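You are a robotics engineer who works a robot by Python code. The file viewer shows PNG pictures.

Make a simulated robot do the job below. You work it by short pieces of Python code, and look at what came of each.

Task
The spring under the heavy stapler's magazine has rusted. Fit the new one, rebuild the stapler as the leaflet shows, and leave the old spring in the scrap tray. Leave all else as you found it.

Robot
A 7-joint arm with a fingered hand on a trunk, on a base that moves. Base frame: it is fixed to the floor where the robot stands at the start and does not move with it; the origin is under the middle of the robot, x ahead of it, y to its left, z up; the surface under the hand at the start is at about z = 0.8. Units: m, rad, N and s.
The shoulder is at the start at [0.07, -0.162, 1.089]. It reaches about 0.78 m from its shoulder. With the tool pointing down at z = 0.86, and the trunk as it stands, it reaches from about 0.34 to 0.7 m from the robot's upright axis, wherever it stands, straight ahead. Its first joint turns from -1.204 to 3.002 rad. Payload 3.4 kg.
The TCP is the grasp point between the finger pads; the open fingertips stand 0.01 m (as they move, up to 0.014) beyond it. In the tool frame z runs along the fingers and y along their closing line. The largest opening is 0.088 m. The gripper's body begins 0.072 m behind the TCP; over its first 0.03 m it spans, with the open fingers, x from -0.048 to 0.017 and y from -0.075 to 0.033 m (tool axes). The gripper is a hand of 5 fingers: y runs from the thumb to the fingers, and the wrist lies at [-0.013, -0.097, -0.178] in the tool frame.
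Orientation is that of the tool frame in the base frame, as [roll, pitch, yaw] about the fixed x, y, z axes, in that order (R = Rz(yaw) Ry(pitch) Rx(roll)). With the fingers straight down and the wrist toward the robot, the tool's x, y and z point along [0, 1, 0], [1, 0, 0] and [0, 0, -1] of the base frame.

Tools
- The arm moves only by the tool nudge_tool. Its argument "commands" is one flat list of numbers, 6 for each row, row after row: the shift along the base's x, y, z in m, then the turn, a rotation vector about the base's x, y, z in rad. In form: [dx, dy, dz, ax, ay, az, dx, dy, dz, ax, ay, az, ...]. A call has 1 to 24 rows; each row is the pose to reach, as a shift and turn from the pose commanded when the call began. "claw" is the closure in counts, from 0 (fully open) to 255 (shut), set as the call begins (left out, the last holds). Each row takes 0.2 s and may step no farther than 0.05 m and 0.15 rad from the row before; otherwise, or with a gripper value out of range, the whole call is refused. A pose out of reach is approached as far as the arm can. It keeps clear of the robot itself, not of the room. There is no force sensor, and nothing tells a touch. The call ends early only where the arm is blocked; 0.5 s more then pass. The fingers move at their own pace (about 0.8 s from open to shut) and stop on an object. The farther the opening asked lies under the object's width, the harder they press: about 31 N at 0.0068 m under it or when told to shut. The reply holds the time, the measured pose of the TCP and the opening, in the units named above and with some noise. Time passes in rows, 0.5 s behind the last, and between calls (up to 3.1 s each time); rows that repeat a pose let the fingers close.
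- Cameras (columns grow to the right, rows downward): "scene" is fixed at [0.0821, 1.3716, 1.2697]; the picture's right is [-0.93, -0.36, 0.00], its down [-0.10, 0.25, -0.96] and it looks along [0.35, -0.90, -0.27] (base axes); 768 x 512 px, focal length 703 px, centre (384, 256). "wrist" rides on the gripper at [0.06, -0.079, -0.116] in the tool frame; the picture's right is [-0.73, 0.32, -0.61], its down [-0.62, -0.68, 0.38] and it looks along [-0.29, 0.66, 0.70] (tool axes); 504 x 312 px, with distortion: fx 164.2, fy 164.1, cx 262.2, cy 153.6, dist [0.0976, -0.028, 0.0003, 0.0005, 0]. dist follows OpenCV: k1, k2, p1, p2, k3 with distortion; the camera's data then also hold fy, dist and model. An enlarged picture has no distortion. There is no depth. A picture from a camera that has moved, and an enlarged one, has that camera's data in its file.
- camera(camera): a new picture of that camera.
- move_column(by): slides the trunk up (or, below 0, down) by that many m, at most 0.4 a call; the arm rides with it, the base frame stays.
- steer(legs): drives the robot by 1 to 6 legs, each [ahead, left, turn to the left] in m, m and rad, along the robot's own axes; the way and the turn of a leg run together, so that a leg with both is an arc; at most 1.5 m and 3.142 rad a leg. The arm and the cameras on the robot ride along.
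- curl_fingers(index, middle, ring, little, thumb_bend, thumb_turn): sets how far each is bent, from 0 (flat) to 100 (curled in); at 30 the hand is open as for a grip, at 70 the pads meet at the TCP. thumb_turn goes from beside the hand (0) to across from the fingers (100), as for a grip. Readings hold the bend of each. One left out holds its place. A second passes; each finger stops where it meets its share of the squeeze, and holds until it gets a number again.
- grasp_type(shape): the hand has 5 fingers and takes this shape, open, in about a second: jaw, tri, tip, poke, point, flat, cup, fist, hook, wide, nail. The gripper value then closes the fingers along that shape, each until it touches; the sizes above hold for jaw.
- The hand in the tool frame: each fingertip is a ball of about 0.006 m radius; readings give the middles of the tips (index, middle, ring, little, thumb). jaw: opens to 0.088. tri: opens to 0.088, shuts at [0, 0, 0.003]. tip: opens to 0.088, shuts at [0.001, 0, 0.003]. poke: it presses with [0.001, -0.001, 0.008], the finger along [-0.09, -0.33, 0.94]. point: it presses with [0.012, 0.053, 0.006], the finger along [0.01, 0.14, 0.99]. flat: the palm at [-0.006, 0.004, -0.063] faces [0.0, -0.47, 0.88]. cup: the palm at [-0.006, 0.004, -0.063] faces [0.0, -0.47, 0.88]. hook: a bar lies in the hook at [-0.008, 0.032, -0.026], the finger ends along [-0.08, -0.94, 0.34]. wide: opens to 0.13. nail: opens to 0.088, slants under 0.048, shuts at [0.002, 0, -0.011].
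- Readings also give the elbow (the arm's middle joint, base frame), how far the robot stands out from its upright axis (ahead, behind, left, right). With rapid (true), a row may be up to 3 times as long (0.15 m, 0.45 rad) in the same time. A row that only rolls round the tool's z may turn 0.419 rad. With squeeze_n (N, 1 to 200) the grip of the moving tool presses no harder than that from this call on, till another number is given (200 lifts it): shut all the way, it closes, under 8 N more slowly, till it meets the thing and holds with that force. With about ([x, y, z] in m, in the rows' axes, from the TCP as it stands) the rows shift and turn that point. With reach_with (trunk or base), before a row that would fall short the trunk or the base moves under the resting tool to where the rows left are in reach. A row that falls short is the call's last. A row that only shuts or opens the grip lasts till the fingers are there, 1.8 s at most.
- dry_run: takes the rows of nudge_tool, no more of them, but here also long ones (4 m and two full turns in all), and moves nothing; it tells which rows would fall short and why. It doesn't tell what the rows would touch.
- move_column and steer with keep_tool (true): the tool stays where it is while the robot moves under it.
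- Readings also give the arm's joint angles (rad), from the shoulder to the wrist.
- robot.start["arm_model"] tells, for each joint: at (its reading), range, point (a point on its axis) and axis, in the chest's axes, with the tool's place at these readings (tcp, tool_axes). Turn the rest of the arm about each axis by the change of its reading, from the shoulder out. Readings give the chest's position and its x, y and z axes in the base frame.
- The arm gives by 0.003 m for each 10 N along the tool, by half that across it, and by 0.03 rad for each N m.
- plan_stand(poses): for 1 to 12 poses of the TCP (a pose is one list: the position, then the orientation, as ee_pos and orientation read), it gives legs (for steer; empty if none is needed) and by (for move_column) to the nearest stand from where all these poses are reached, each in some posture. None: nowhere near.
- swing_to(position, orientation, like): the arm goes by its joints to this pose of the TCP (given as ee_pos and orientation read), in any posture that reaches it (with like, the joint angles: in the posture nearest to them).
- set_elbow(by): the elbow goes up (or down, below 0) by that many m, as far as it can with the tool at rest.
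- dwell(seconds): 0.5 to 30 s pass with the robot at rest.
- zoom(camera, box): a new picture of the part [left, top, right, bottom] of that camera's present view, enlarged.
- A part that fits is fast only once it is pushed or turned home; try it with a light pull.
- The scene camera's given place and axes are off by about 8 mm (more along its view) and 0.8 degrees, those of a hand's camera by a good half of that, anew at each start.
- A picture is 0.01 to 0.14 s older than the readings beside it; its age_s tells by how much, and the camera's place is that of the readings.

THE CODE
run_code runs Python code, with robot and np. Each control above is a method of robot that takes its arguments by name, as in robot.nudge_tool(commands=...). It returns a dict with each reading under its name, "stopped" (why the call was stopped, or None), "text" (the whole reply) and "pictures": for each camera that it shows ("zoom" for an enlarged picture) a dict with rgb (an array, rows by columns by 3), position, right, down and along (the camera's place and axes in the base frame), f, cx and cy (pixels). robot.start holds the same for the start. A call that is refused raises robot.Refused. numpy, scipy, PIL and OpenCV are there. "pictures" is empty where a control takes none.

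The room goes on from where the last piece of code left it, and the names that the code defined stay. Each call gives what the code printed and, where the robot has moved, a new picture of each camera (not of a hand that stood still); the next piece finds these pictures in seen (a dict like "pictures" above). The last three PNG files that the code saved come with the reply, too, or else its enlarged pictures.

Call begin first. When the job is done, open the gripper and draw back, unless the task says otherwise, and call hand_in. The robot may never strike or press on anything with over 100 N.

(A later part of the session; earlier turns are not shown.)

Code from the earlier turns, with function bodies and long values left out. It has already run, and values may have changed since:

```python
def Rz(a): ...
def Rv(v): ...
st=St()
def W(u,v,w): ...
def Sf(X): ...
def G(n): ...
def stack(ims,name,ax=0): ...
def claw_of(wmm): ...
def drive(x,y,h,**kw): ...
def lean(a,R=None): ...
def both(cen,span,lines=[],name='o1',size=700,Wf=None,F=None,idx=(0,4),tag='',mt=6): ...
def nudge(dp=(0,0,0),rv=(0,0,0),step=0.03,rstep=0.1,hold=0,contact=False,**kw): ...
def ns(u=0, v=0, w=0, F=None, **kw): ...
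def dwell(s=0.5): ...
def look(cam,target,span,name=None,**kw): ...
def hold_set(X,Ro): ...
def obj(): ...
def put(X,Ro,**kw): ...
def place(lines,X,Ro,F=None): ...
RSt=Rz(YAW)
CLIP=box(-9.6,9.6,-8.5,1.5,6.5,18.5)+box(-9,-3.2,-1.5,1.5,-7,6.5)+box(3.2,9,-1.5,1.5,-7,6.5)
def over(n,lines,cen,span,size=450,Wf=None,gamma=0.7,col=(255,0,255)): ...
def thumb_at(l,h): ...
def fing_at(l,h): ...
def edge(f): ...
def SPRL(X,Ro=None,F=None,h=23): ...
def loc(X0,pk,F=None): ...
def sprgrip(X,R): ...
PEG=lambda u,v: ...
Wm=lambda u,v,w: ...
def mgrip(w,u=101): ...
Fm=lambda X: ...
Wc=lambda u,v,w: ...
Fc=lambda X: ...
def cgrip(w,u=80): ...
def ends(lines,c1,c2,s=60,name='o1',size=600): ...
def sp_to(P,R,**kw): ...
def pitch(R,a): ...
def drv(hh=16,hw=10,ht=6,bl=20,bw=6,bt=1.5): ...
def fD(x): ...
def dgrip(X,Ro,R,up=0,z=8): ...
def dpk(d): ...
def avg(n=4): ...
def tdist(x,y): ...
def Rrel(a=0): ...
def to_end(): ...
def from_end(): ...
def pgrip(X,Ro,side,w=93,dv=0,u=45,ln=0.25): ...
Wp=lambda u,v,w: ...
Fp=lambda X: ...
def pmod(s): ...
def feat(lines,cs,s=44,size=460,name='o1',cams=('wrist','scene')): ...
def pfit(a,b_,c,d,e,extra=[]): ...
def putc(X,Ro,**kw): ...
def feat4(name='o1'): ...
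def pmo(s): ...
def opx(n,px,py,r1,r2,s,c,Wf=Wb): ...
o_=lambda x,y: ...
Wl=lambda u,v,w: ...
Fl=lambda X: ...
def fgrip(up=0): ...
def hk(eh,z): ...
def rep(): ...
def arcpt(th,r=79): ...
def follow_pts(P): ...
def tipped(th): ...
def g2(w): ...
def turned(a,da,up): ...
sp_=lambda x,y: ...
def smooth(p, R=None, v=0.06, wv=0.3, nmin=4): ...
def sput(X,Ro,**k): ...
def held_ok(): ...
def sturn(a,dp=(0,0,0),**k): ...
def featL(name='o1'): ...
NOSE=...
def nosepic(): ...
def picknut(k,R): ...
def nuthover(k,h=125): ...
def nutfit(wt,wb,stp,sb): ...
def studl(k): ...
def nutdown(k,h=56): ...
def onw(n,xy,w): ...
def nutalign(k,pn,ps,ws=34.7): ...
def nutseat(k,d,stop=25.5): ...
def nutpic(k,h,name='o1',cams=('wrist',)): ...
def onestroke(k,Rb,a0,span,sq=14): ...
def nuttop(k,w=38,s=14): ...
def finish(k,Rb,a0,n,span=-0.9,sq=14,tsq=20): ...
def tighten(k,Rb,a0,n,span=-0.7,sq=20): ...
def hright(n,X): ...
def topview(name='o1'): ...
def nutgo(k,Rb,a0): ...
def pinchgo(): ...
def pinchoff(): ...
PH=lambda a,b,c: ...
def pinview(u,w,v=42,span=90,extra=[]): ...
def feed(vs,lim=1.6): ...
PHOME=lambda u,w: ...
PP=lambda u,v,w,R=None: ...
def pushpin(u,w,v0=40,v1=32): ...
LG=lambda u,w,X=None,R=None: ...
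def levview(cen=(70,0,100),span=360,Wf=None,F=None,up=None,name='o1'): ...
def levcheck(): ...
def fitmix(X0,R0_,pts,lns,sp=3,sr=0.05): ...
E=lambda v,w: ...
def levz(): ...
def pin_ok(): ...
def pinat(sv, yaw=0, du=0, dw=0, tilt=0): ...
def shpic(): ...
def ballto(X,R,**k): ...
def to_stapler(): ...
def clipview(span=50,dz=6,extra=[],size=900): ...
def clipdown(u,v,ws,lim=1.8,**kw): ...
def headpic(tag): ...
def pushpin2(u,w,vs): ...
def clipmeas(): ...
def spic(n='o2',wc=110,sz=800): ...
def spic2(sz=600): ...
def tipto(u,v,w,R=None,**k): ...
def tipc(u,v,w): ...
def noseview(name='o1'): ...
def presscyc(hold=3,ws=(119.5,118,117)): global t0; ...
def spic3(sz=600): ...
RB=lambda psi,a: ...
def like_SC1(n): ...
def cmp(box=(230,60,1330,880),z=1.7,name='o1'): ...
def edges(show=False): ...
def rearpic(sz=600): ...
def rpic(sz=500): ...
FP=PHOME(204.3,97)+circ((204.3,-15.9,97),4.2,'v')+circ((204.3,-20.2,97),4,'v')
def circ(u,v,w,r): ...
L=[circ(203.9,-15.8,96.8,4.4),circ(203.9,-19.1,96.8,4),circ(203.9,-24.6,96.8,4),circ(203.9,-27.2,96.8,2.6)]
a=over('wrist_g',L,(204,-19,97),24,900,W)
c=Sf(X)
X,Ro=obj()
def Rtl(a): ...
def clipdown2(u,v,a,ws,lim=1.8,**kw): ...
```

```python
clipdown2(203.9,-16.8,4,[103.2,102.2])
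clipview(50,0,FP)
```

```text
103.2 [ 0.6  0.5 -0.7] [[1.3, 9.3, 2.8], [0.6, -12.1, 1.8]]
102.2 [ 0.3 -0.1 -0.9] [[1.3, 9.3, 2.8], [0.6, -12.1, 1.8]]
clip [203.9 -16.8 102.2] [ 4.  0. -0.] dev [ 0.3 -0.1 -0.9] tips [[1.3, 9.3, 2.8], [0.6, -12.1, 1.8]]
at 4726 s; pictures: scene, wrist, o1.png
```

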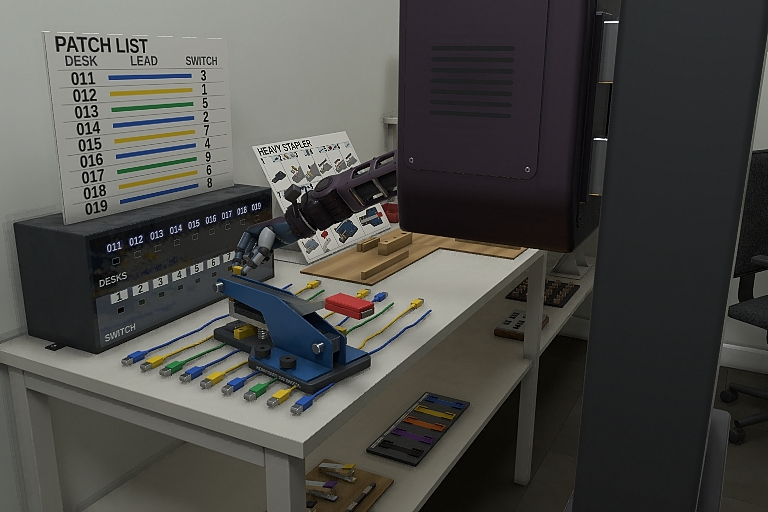

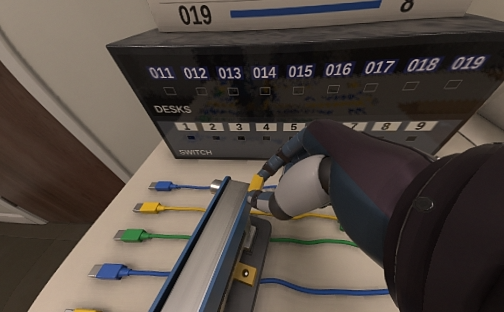

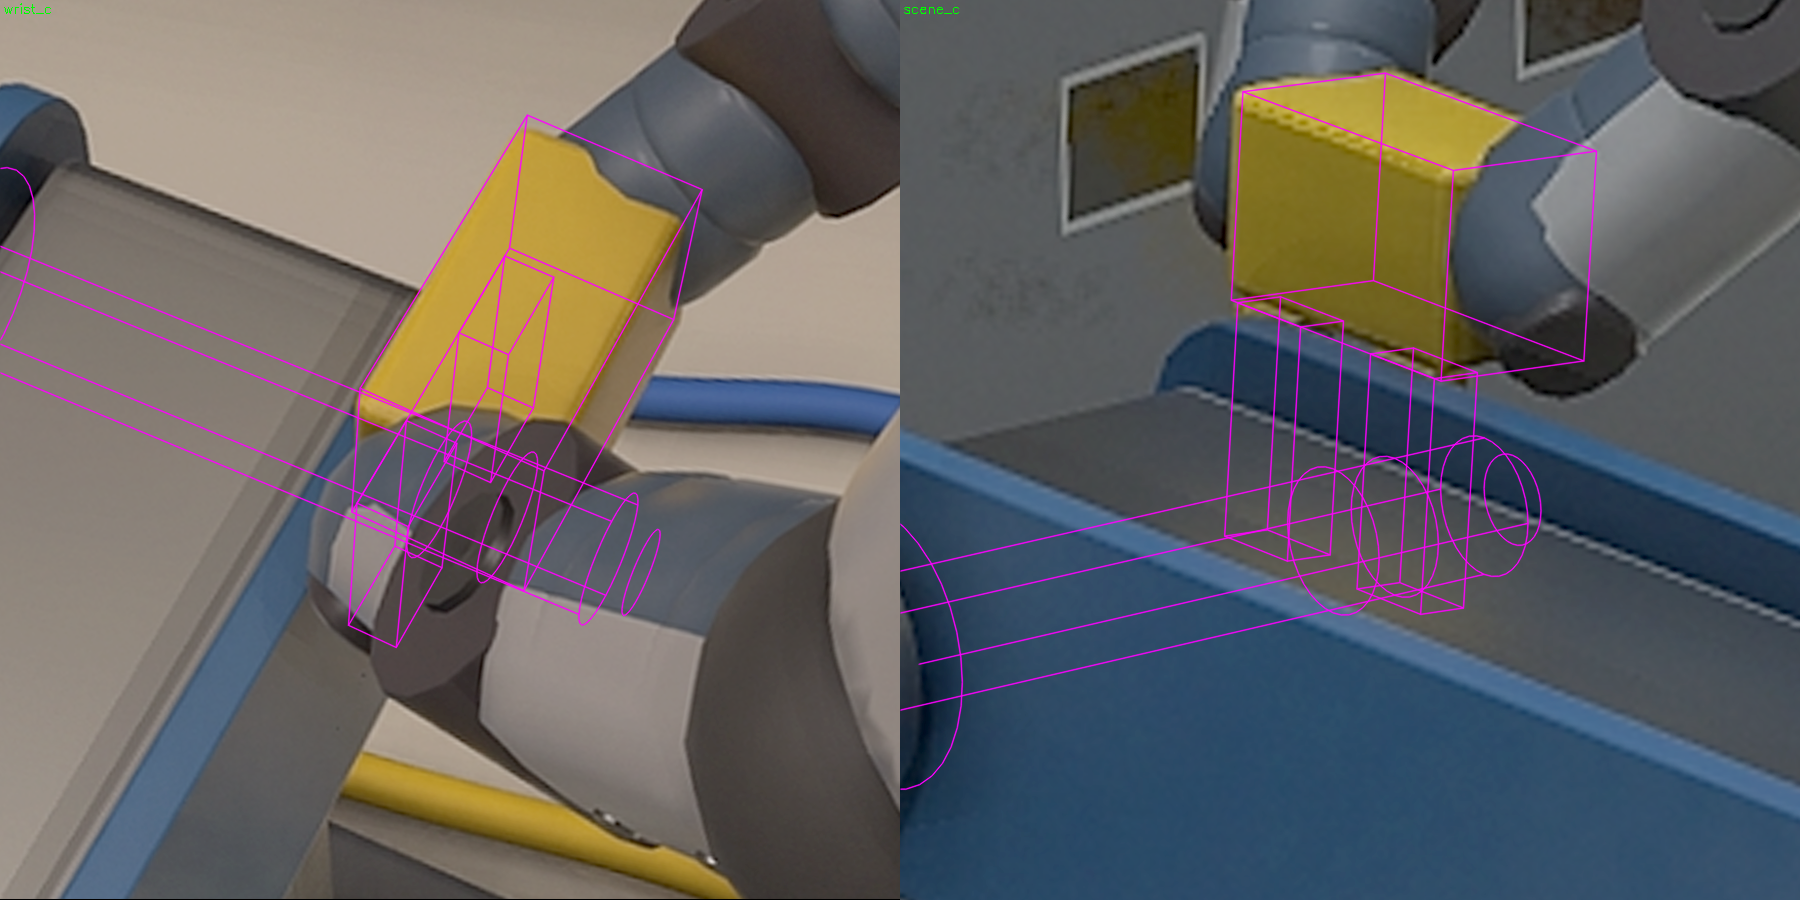

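```python
clipdown2(203.9,-17.2,3,[101,99.8,98.6,97.4],lim=1.6)
clipview(50,0,FP)
```

```text
101 [ 0.8 -0.6  0.5] [[1.3, 9.3, 2.8], [0.6, -12.1, 1.8]]
99.8 [0.1 0.2 0.3] [[1.3, 9.3, 2.8], [0.6, -12.1, 1.8]]
98.6 [0.2 0.4 0.6] [[1.3, 9.3, 2.8], [0.6, -12.1, 1.8]]
97.4 [ 0.3 -0.1  0.1] [[1.3, 9.3, 2.8], [0.6, -12.1, 1.8]]
clip [203.9 -17.2  97.4] [ 3. -0. -0.] dev [ 0.3 -0.1  0.1] tips [[1.3, 9.3, 2.8], [0.6, -12.1, 1.8]]
at 4729 s; pictures: scene, wrist, o1.png
```

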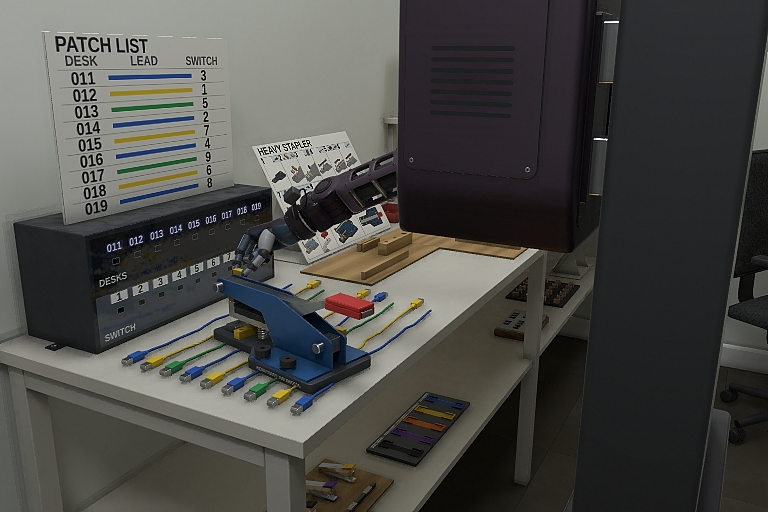

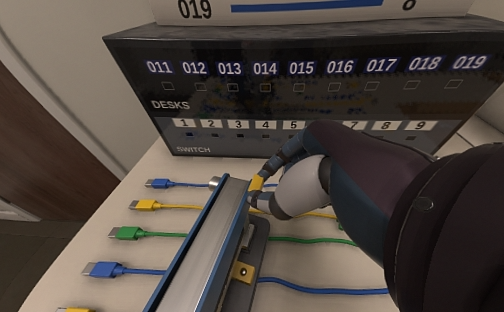

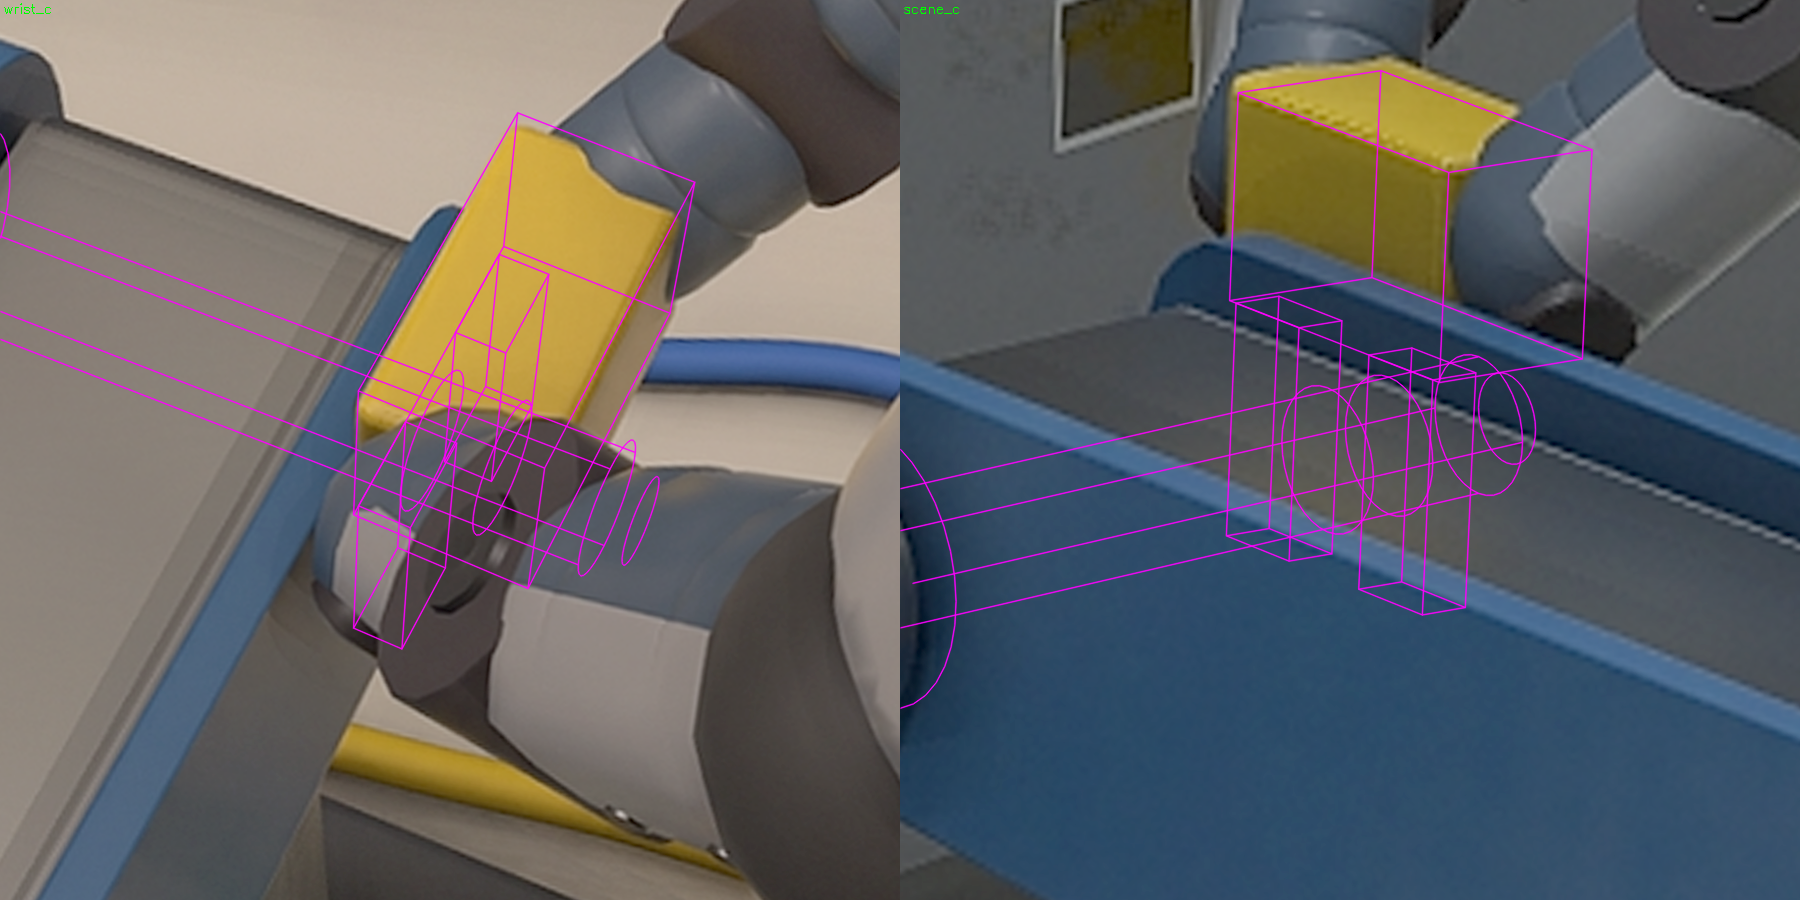

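```python
clipdown2(204.0,-18.0,1.5,[96.4],lim=1.6)
clipdown2(204.0,-18.6,0.5,[95.4,94.4,93.6],lim=1.8)
a=spic3(700); edges(); b=rearpic(700); X,Ro=obj(); c=Sf(X)
look('wrist',W(204,-19,103),0.052,'wrist_c',w=700,h=700,maxt=8,savef=False)
stack([a,b],'o1',1); stack([over('wrist_c',place(CLIP,X,Ro),(204,-19,103),50,700,W)],'o2',1)
```

```text
96.4 [-0.3 -0.6  0.6] [[1.3, 9.3, 2.8], [0.6, -12.1, 1.8]]
95.4 [ 0.8 -0.2  0.5] [[1.3, 9.3, 2.8], [0.6, -12.1, 1.8]]
94.4 [0.9 0.1 1. ] [[1.3, 9.3, 2.8], [0.6, -12.1, 1.8]]
93.6 [ 0.2 -0.3  2.3] [[0.6, 10.1, 4.0], [0.9, -11.3, 1.6]]
shift toward +v (mm): {'Lnose': 1.21, 'Rnose': 0.48, 'head': 1.45, 'baseF': 0.24, 'Lrear': -0.2, 'Rrear': -1.08, 'baseR': 0.07, 'gauge': 0.09}
at 4732 s; pictures: scene, wrist, o1.png, o2.png
```

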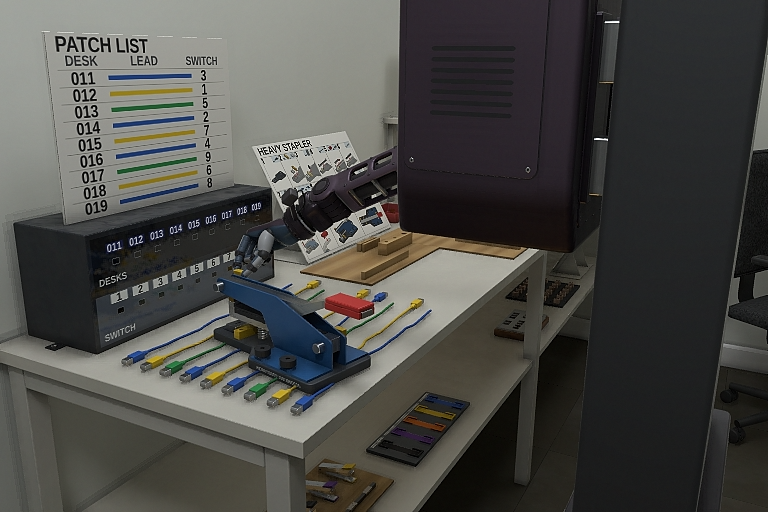

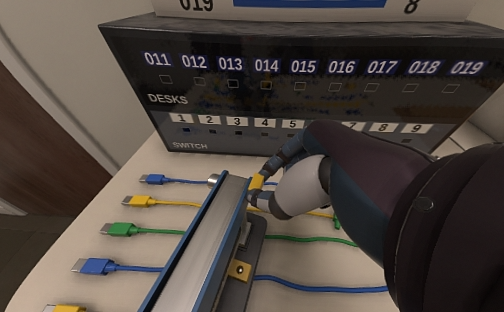

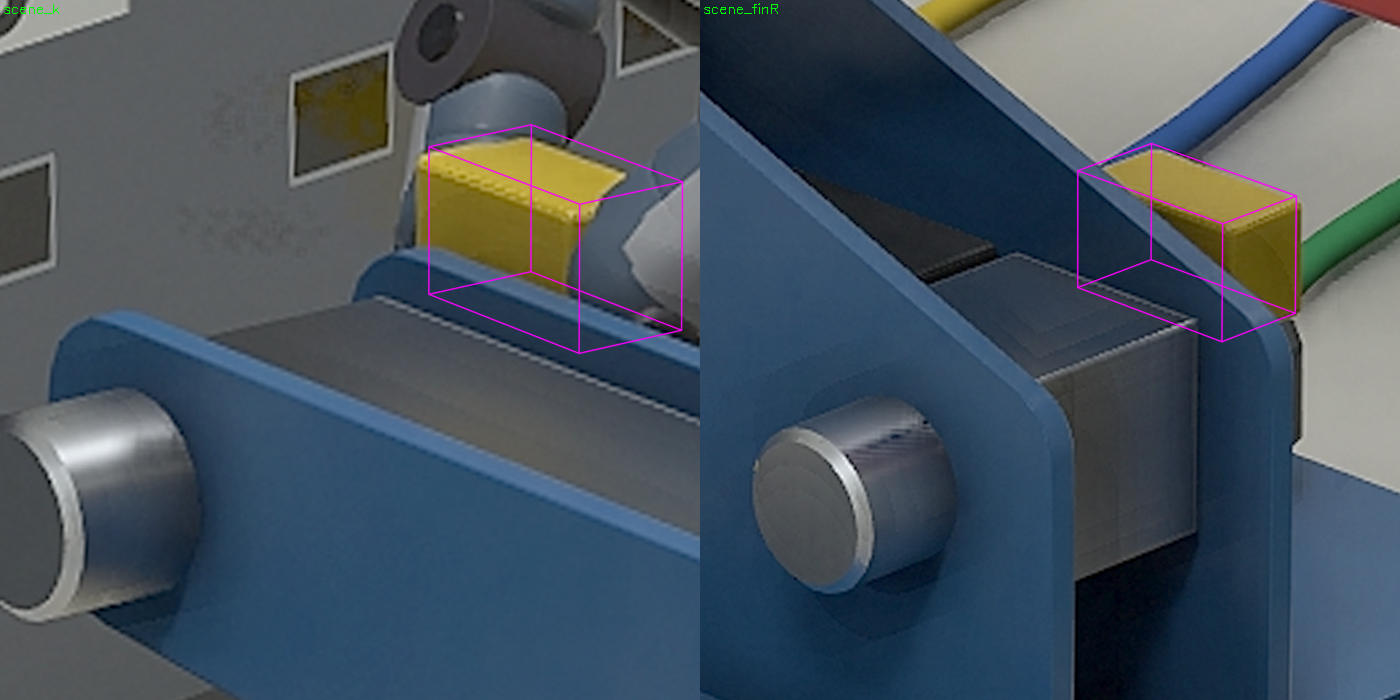

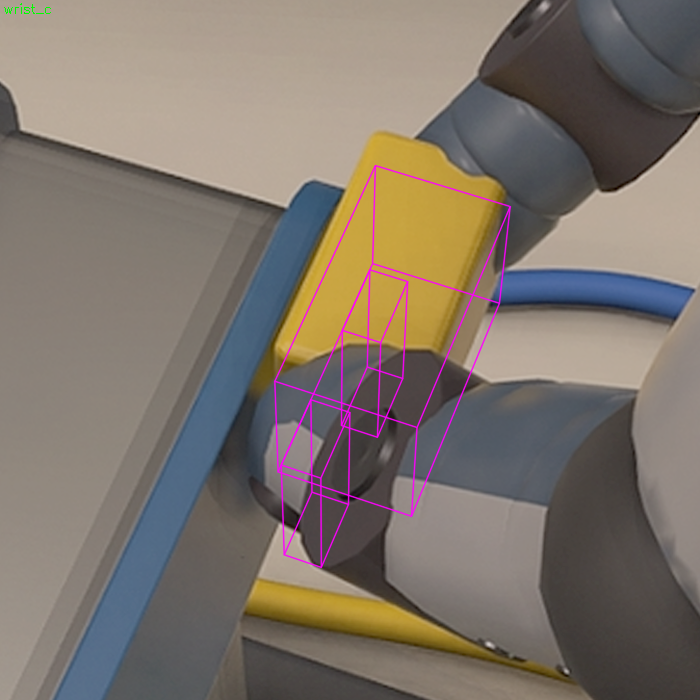

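```python
ns(0.3,0,2.3,step=0.001,hold=1,contact=True); print(st.dev@RSt*1000)
dwell(4)
edges()
nudge(claw=claw_of(28),hold=3,contact=True); print(st.w)
ims=[spic3(600),rearpic(600)]
dwell(5); edges()
ims+=[spic3(600),rearpic(600)]
stack(ims,'o1',2)
```

```text
[ 0.3151  0.6427 -0.3362]
shift toward +v (mm): {'Lnose': 1.21, 'Rnose': 0.48, 'head': 1.43, 'baseF': 0.24, 'Lrear': -0.2, 'Rrear': -1.05, 'baseR': 0.07, 'gauge': 0.09}
0.0286
shift toward +v (mm): {'Lnose': 1.25, 'Rnose': 0.44, 'head': 1.41, 'baseF': 0.24, 'Lrear': -0.2, 'Rrear': -1.05, 'baseR': 0.07, 'gauge': 0.09}
Traceback (most recent call last):
  File "code530", line 8, in <module>
    stack(ims,'o1',2)
    ~~~~~^^^^^^^^^^^^
  File "code24", line 25, in stack
    ims=[np.pad(i,((0,m-i.shape[0] if ax else 0),(0,0 if ax else m-i.shape[1]),(0,0))) for i in ims]
         ~~~~~~^^^^^^^^^^^^^^^^^^^^^^^^^^^^^^^^^^^^^^^^^^^^^^^^^^^^^^^^^^^^^^^^^^^^^^^
ValueError: index can't contain negative values
at 4744 s; pictures: scene, wrist, 10140_zoom.png, 10142_zoom.png, 10144_zoom.png
```

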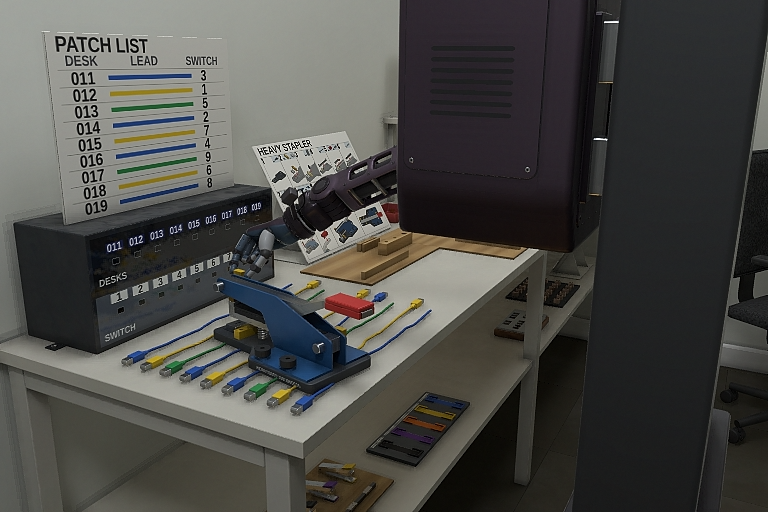

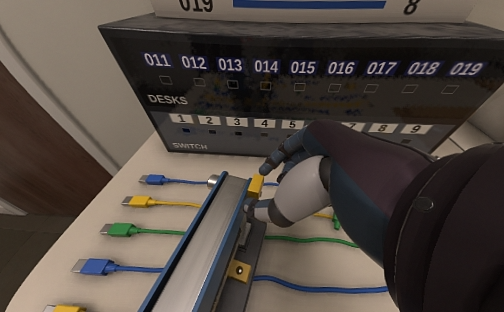

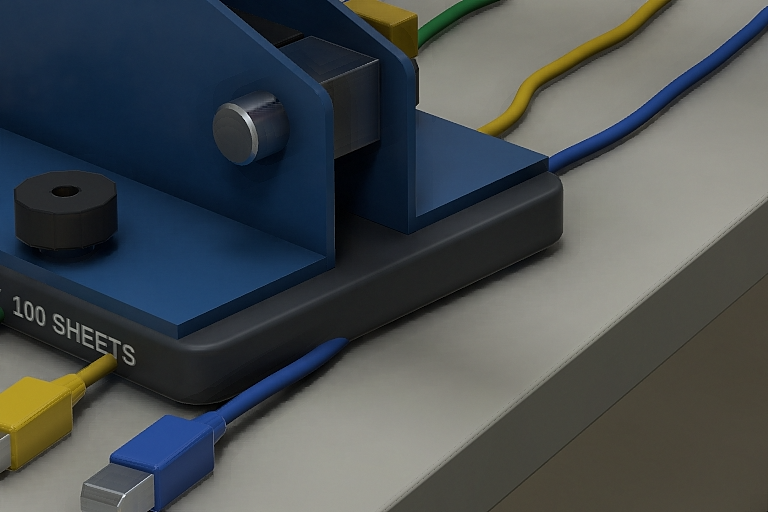

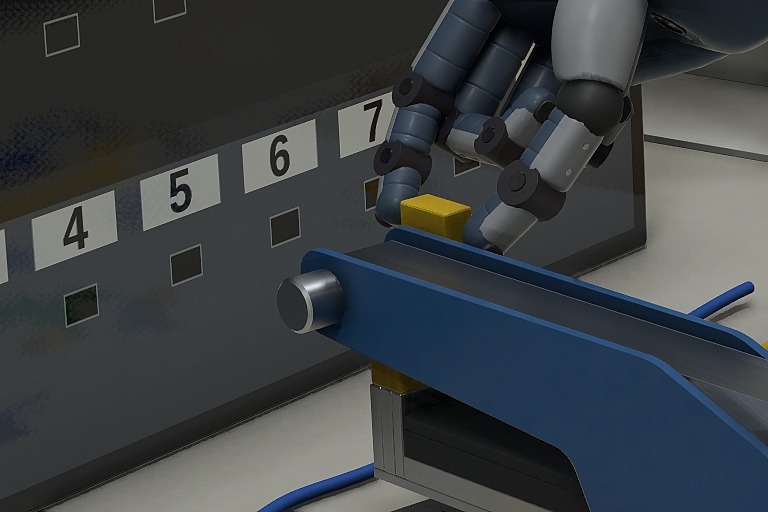

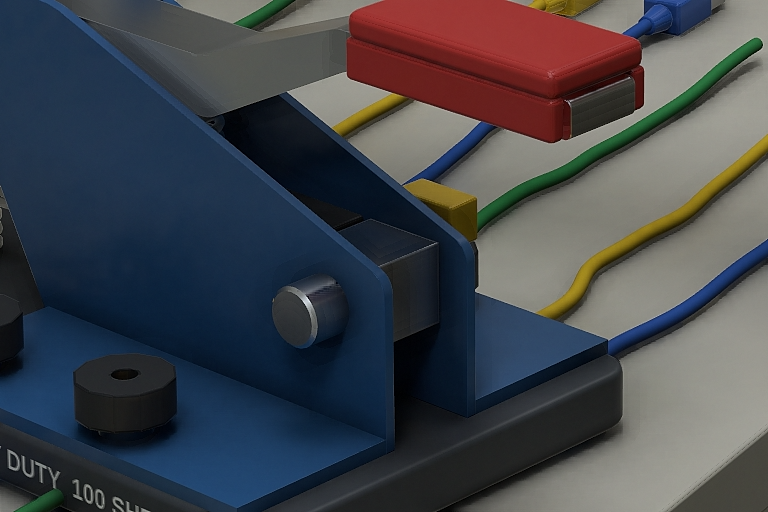

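```python
stack(ims[:2],'o1',1); stack(ims[2:],'o2',1)
ns(0,-6,6,step=0.002); ns(0,-15,16,step=0.004)
dwell(10); edges()
stack([spic3(600),rearpic(600)],'o3',1)
```

```text
shift toward +v (mm): {'Lnose': 1.25, 'Rnose': 0.46, 'head': 1.41, 'baseF': 0.24, 'Lrear': -0.2, 'Rrear': -1.05, 'baseR': 0.07, 'gauge': 0.09}
at 4757 s; pictures: scene, wrist, o1.png, o2.png, o3.png
```

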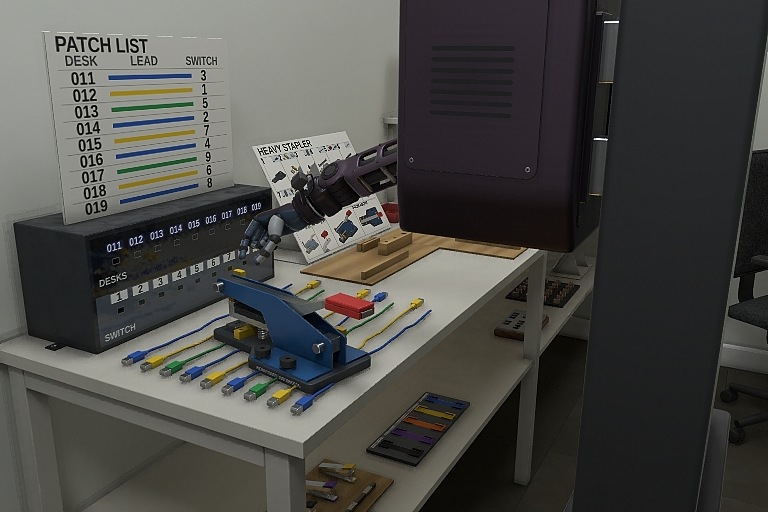

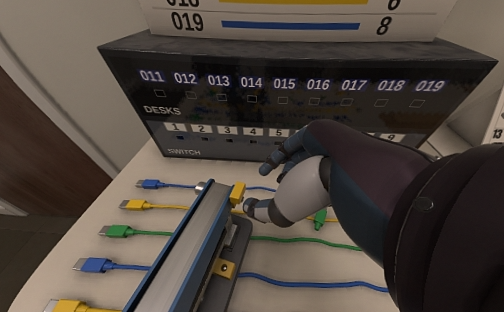

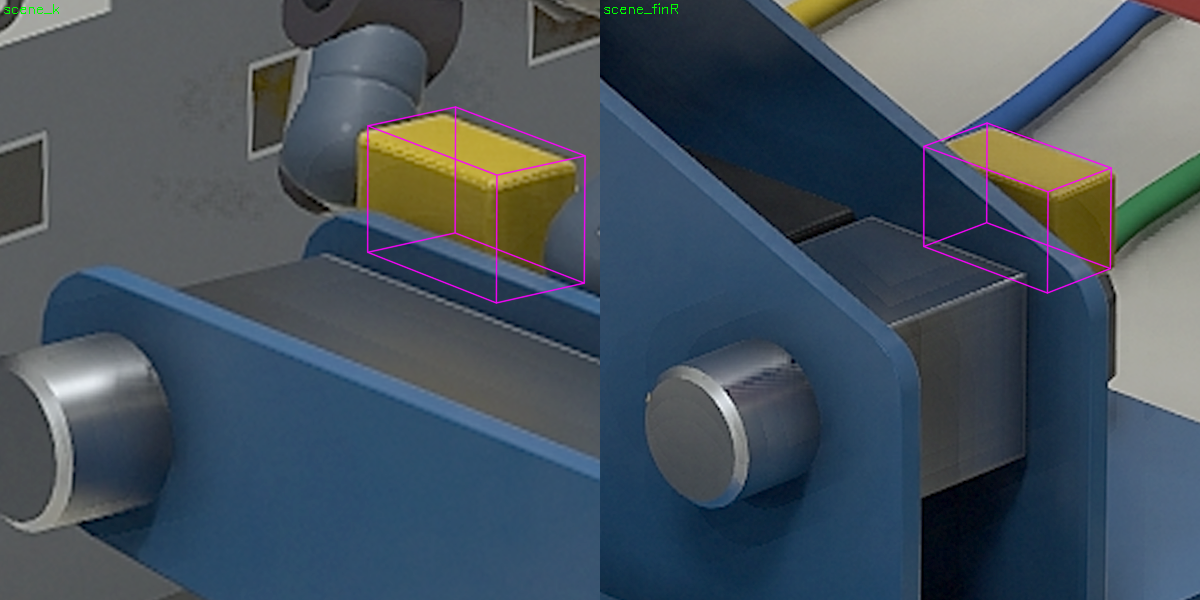

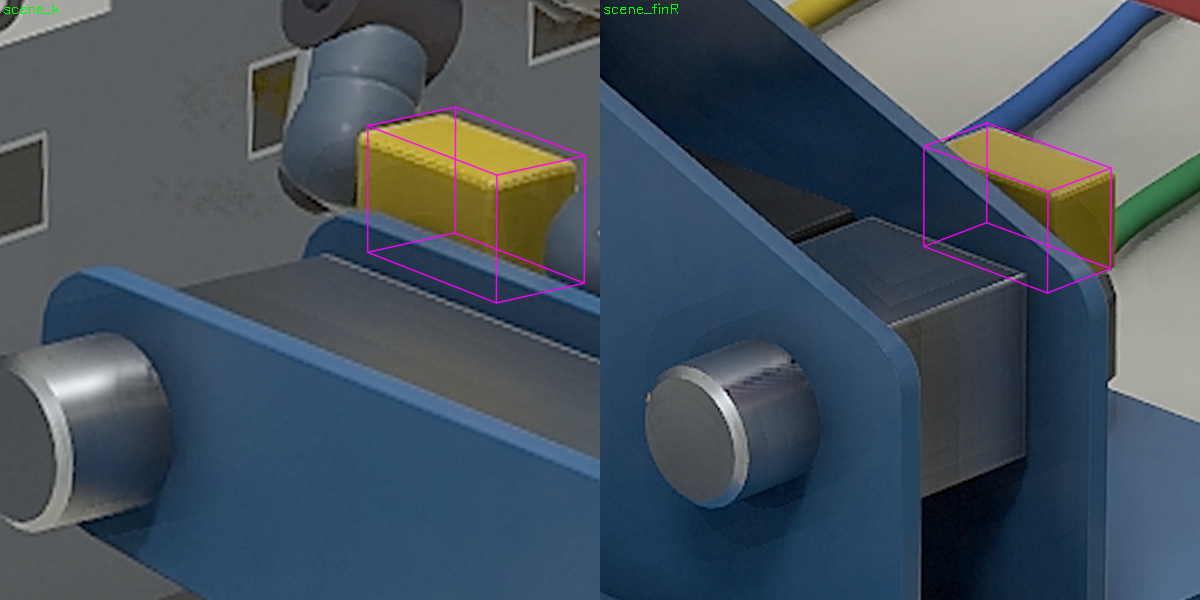

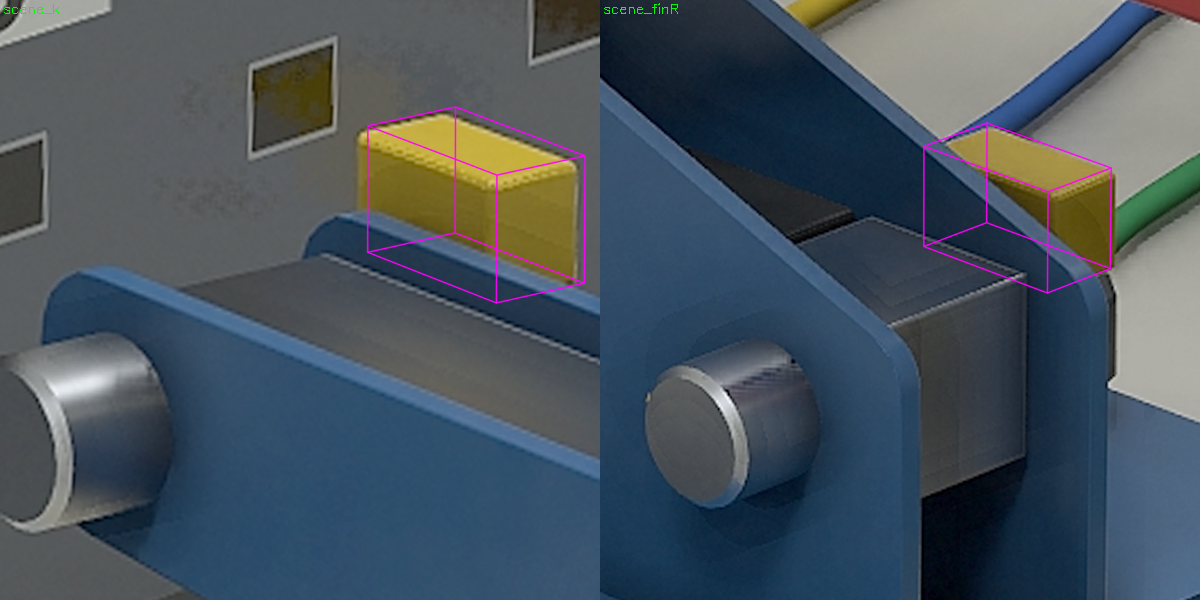

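```python
ns(-20,-10,70,step=0.015)
dwell(30); edges(); dwell(30); edges()
stack([spic3(600),rearpic(600)],'o1',1)
r=cmp()
```

```text
shift toward +v (mm): {'Lnose': 1.25, 'Rnose': 0.44, 'head': 1.41, 'baseF': 0.24, 'Lrear': -0.2, 'Rrear': -1.05, 'baseR': 0.07, 'gauge': 0.09}
shift toward +v (mm): {'Lnose': 1.25, 'Rnose': 0.46, 'head': 1.41, 'baseF': 0.24, 'Lrear': -0.2, 'Rrear': -1.05, 'baseR': 0.07, 'gauge': 0.09}
at 4818 s; pictures: scene, wrist, o1.png
```

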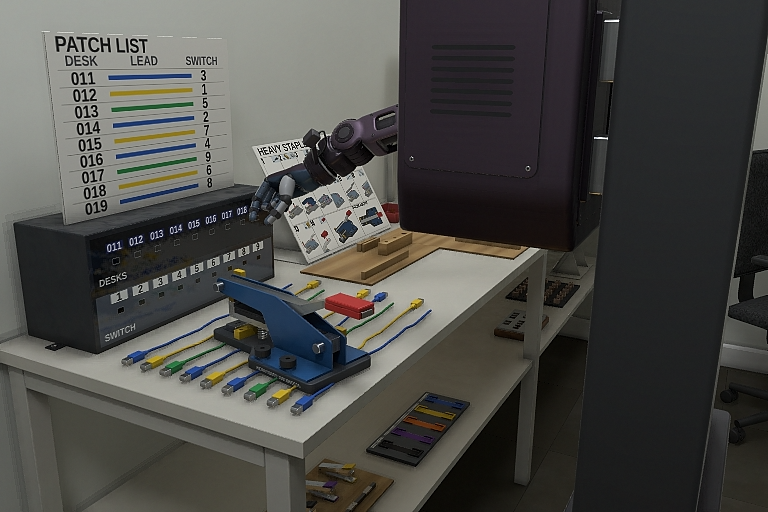

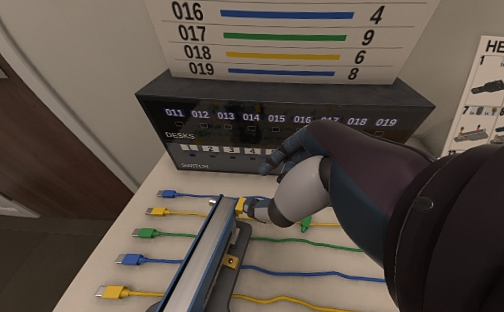

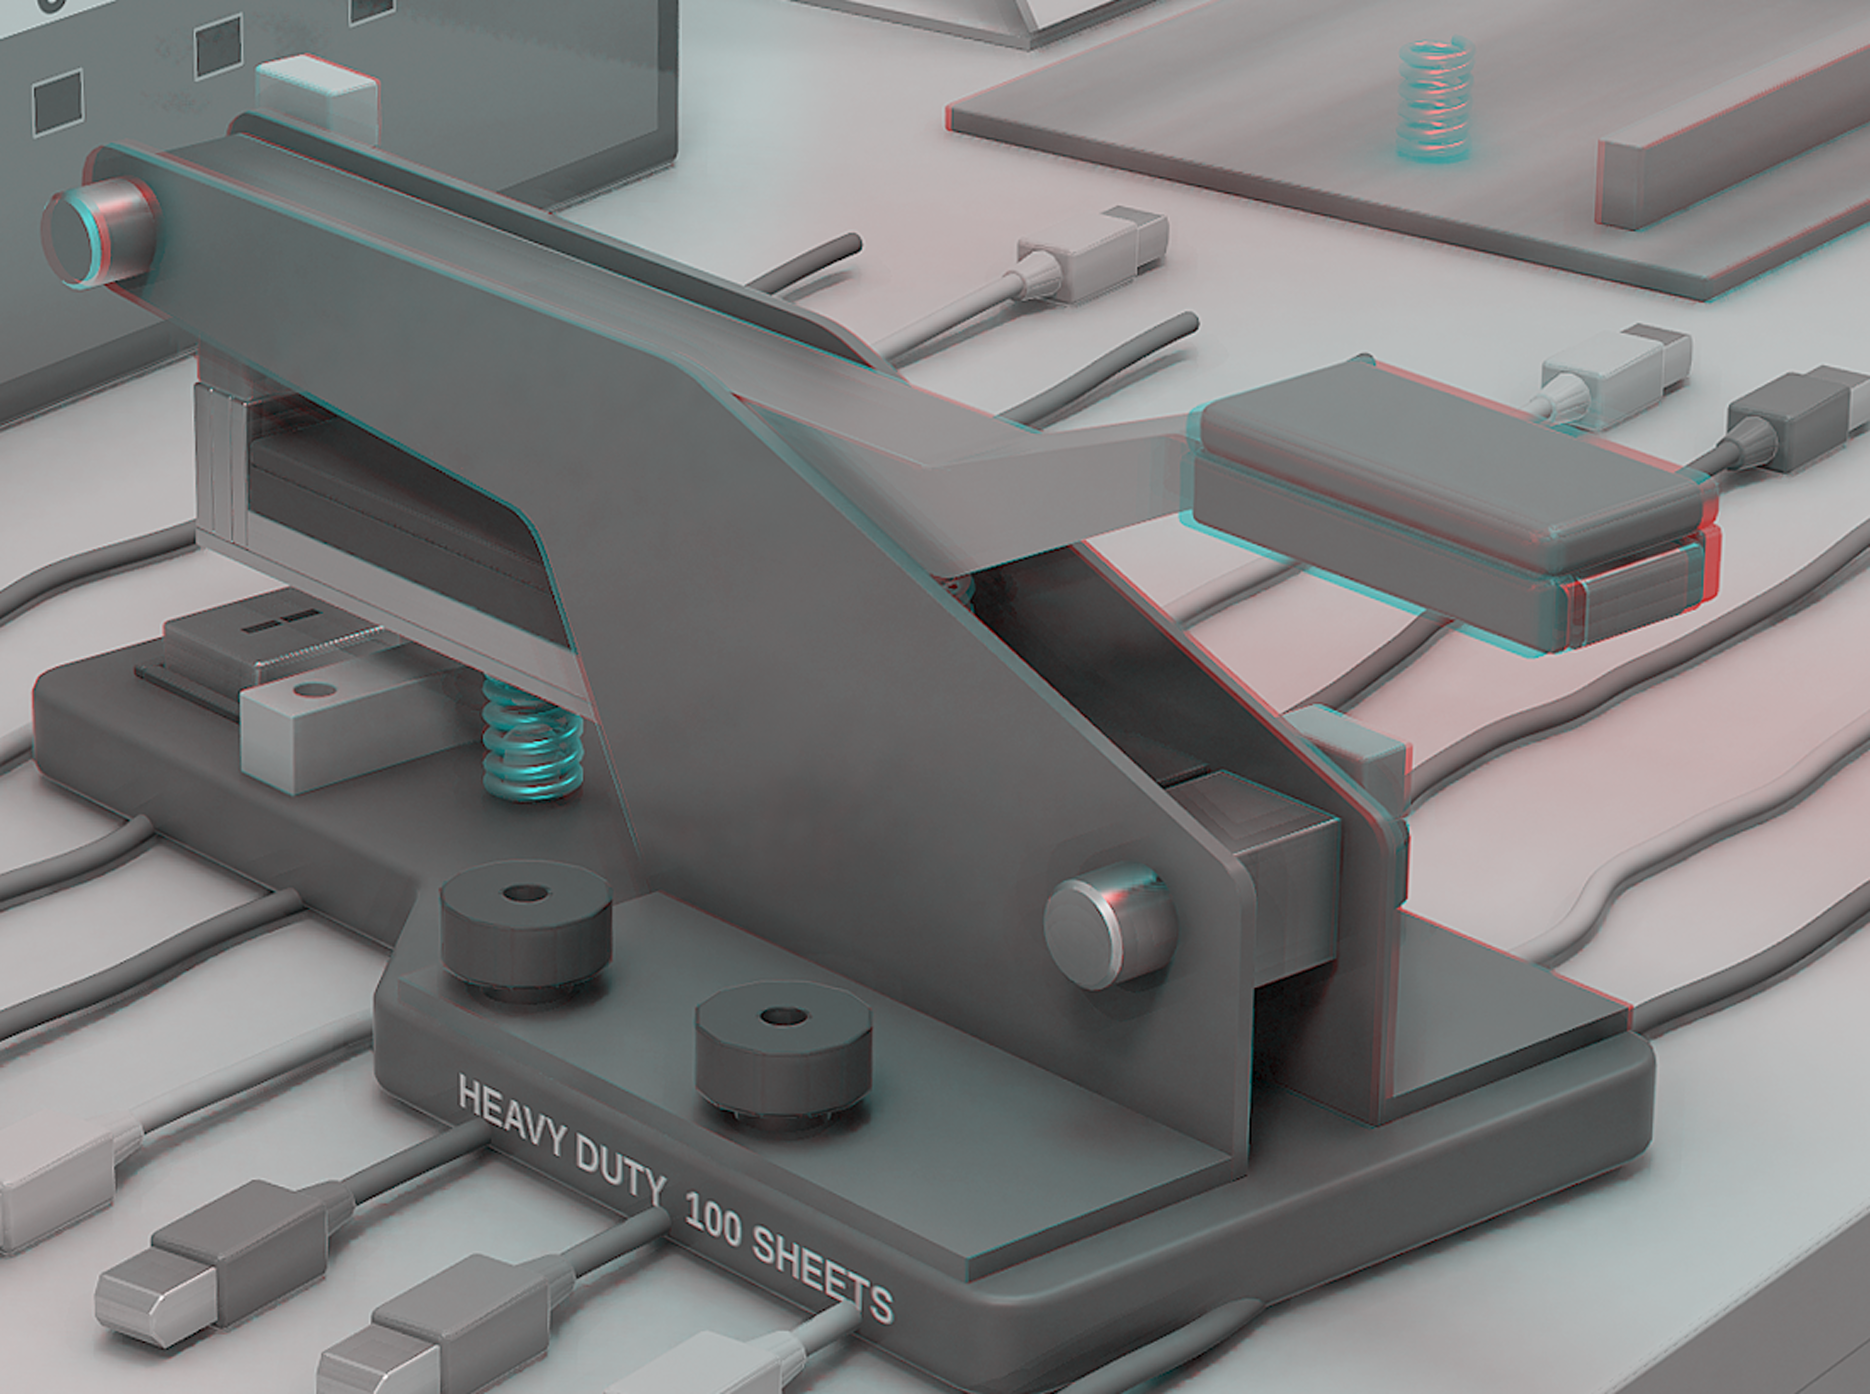

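```python
print(Sf(st.p))
ns(-40,-45,20,step=0.02,hold=1)
look('wrist',W(204,-20,100),0.06,'wf1',w=700,h=700,maxt=8,savef=False)
look('wrist',W(90,-20,60),0.28,'wf2',w=1000,h=700,maxt=8,savef=False)
stack([over('wf1',[],(204,-20,100),58,700,W),np.asarray(G('wf2')['rgb'])],'o1',1)
```

```text
[184.989  -55.9044 202.1673]
at 4819 s; pictures: scene, wrist, o1.png
```

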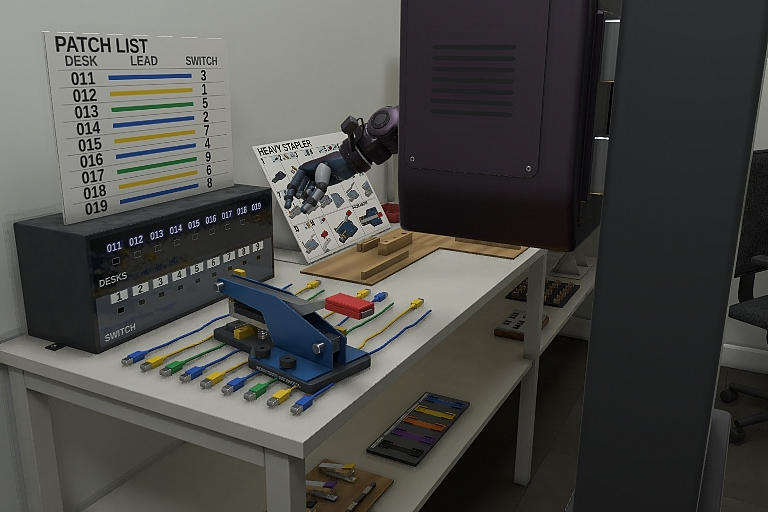

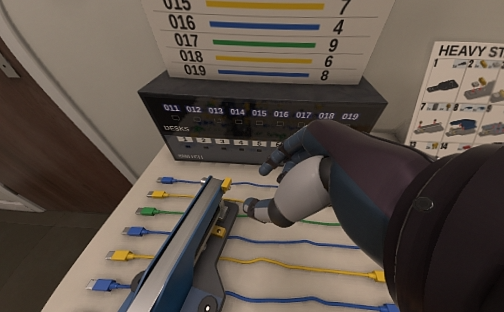

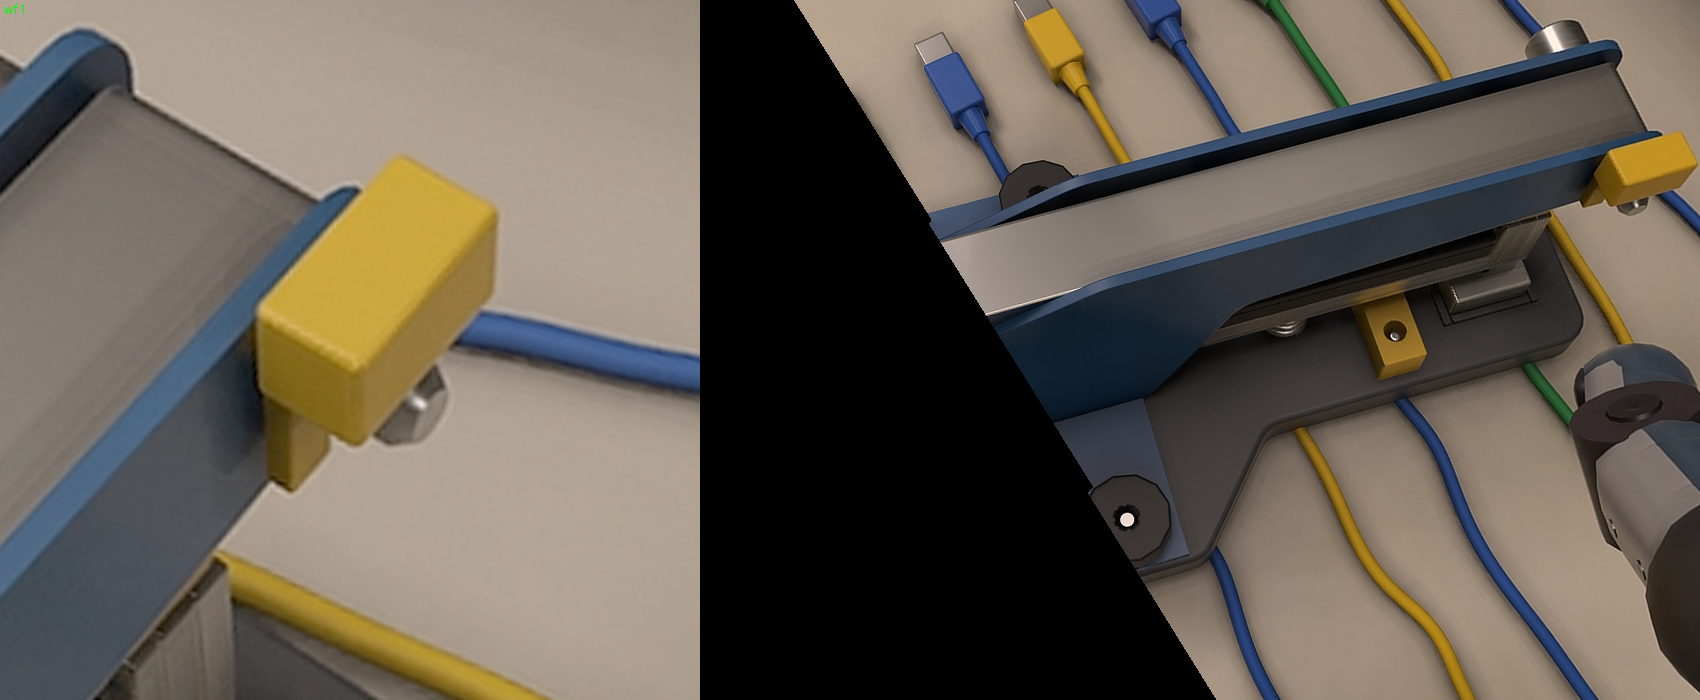

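```python
print(st.p, st.r['robot x, y, heading'])
ns(0,0,25,step=0.02)
drive(0.06,0.72,-0.135)
print(st.p, Sf(st.p), st.r['robot x, y, heading'])
smooth(W(-5,-95,250),lean(-0.45))
print(Sf(st.p))
look('wrist',W(-32,-20,60),0.07,'wf1',w=700,h=700,maxt=8,savef=False)
look('wrist',W(60,-20,50),0.34,'wf2',w=1100,h=700,maxt=10,savef=False)
stack([over('wf1',[],(-32,-20,60),68,700,W),np.asarray(G('wf2')['rgb'])],'o1',1)
```

```text
[0.6247 0.3144 1.0226] [0.1488, 0.7512, -0.131]
[0.5324 0.2807 1.0476] [  69.8144 -164.3988  247.5666] [0.0622, 0.7194, -0.135]
[ -4.0566 -95.9092 249.7169]
at 4826 s; pictures: scene, wrist, o1.png
```

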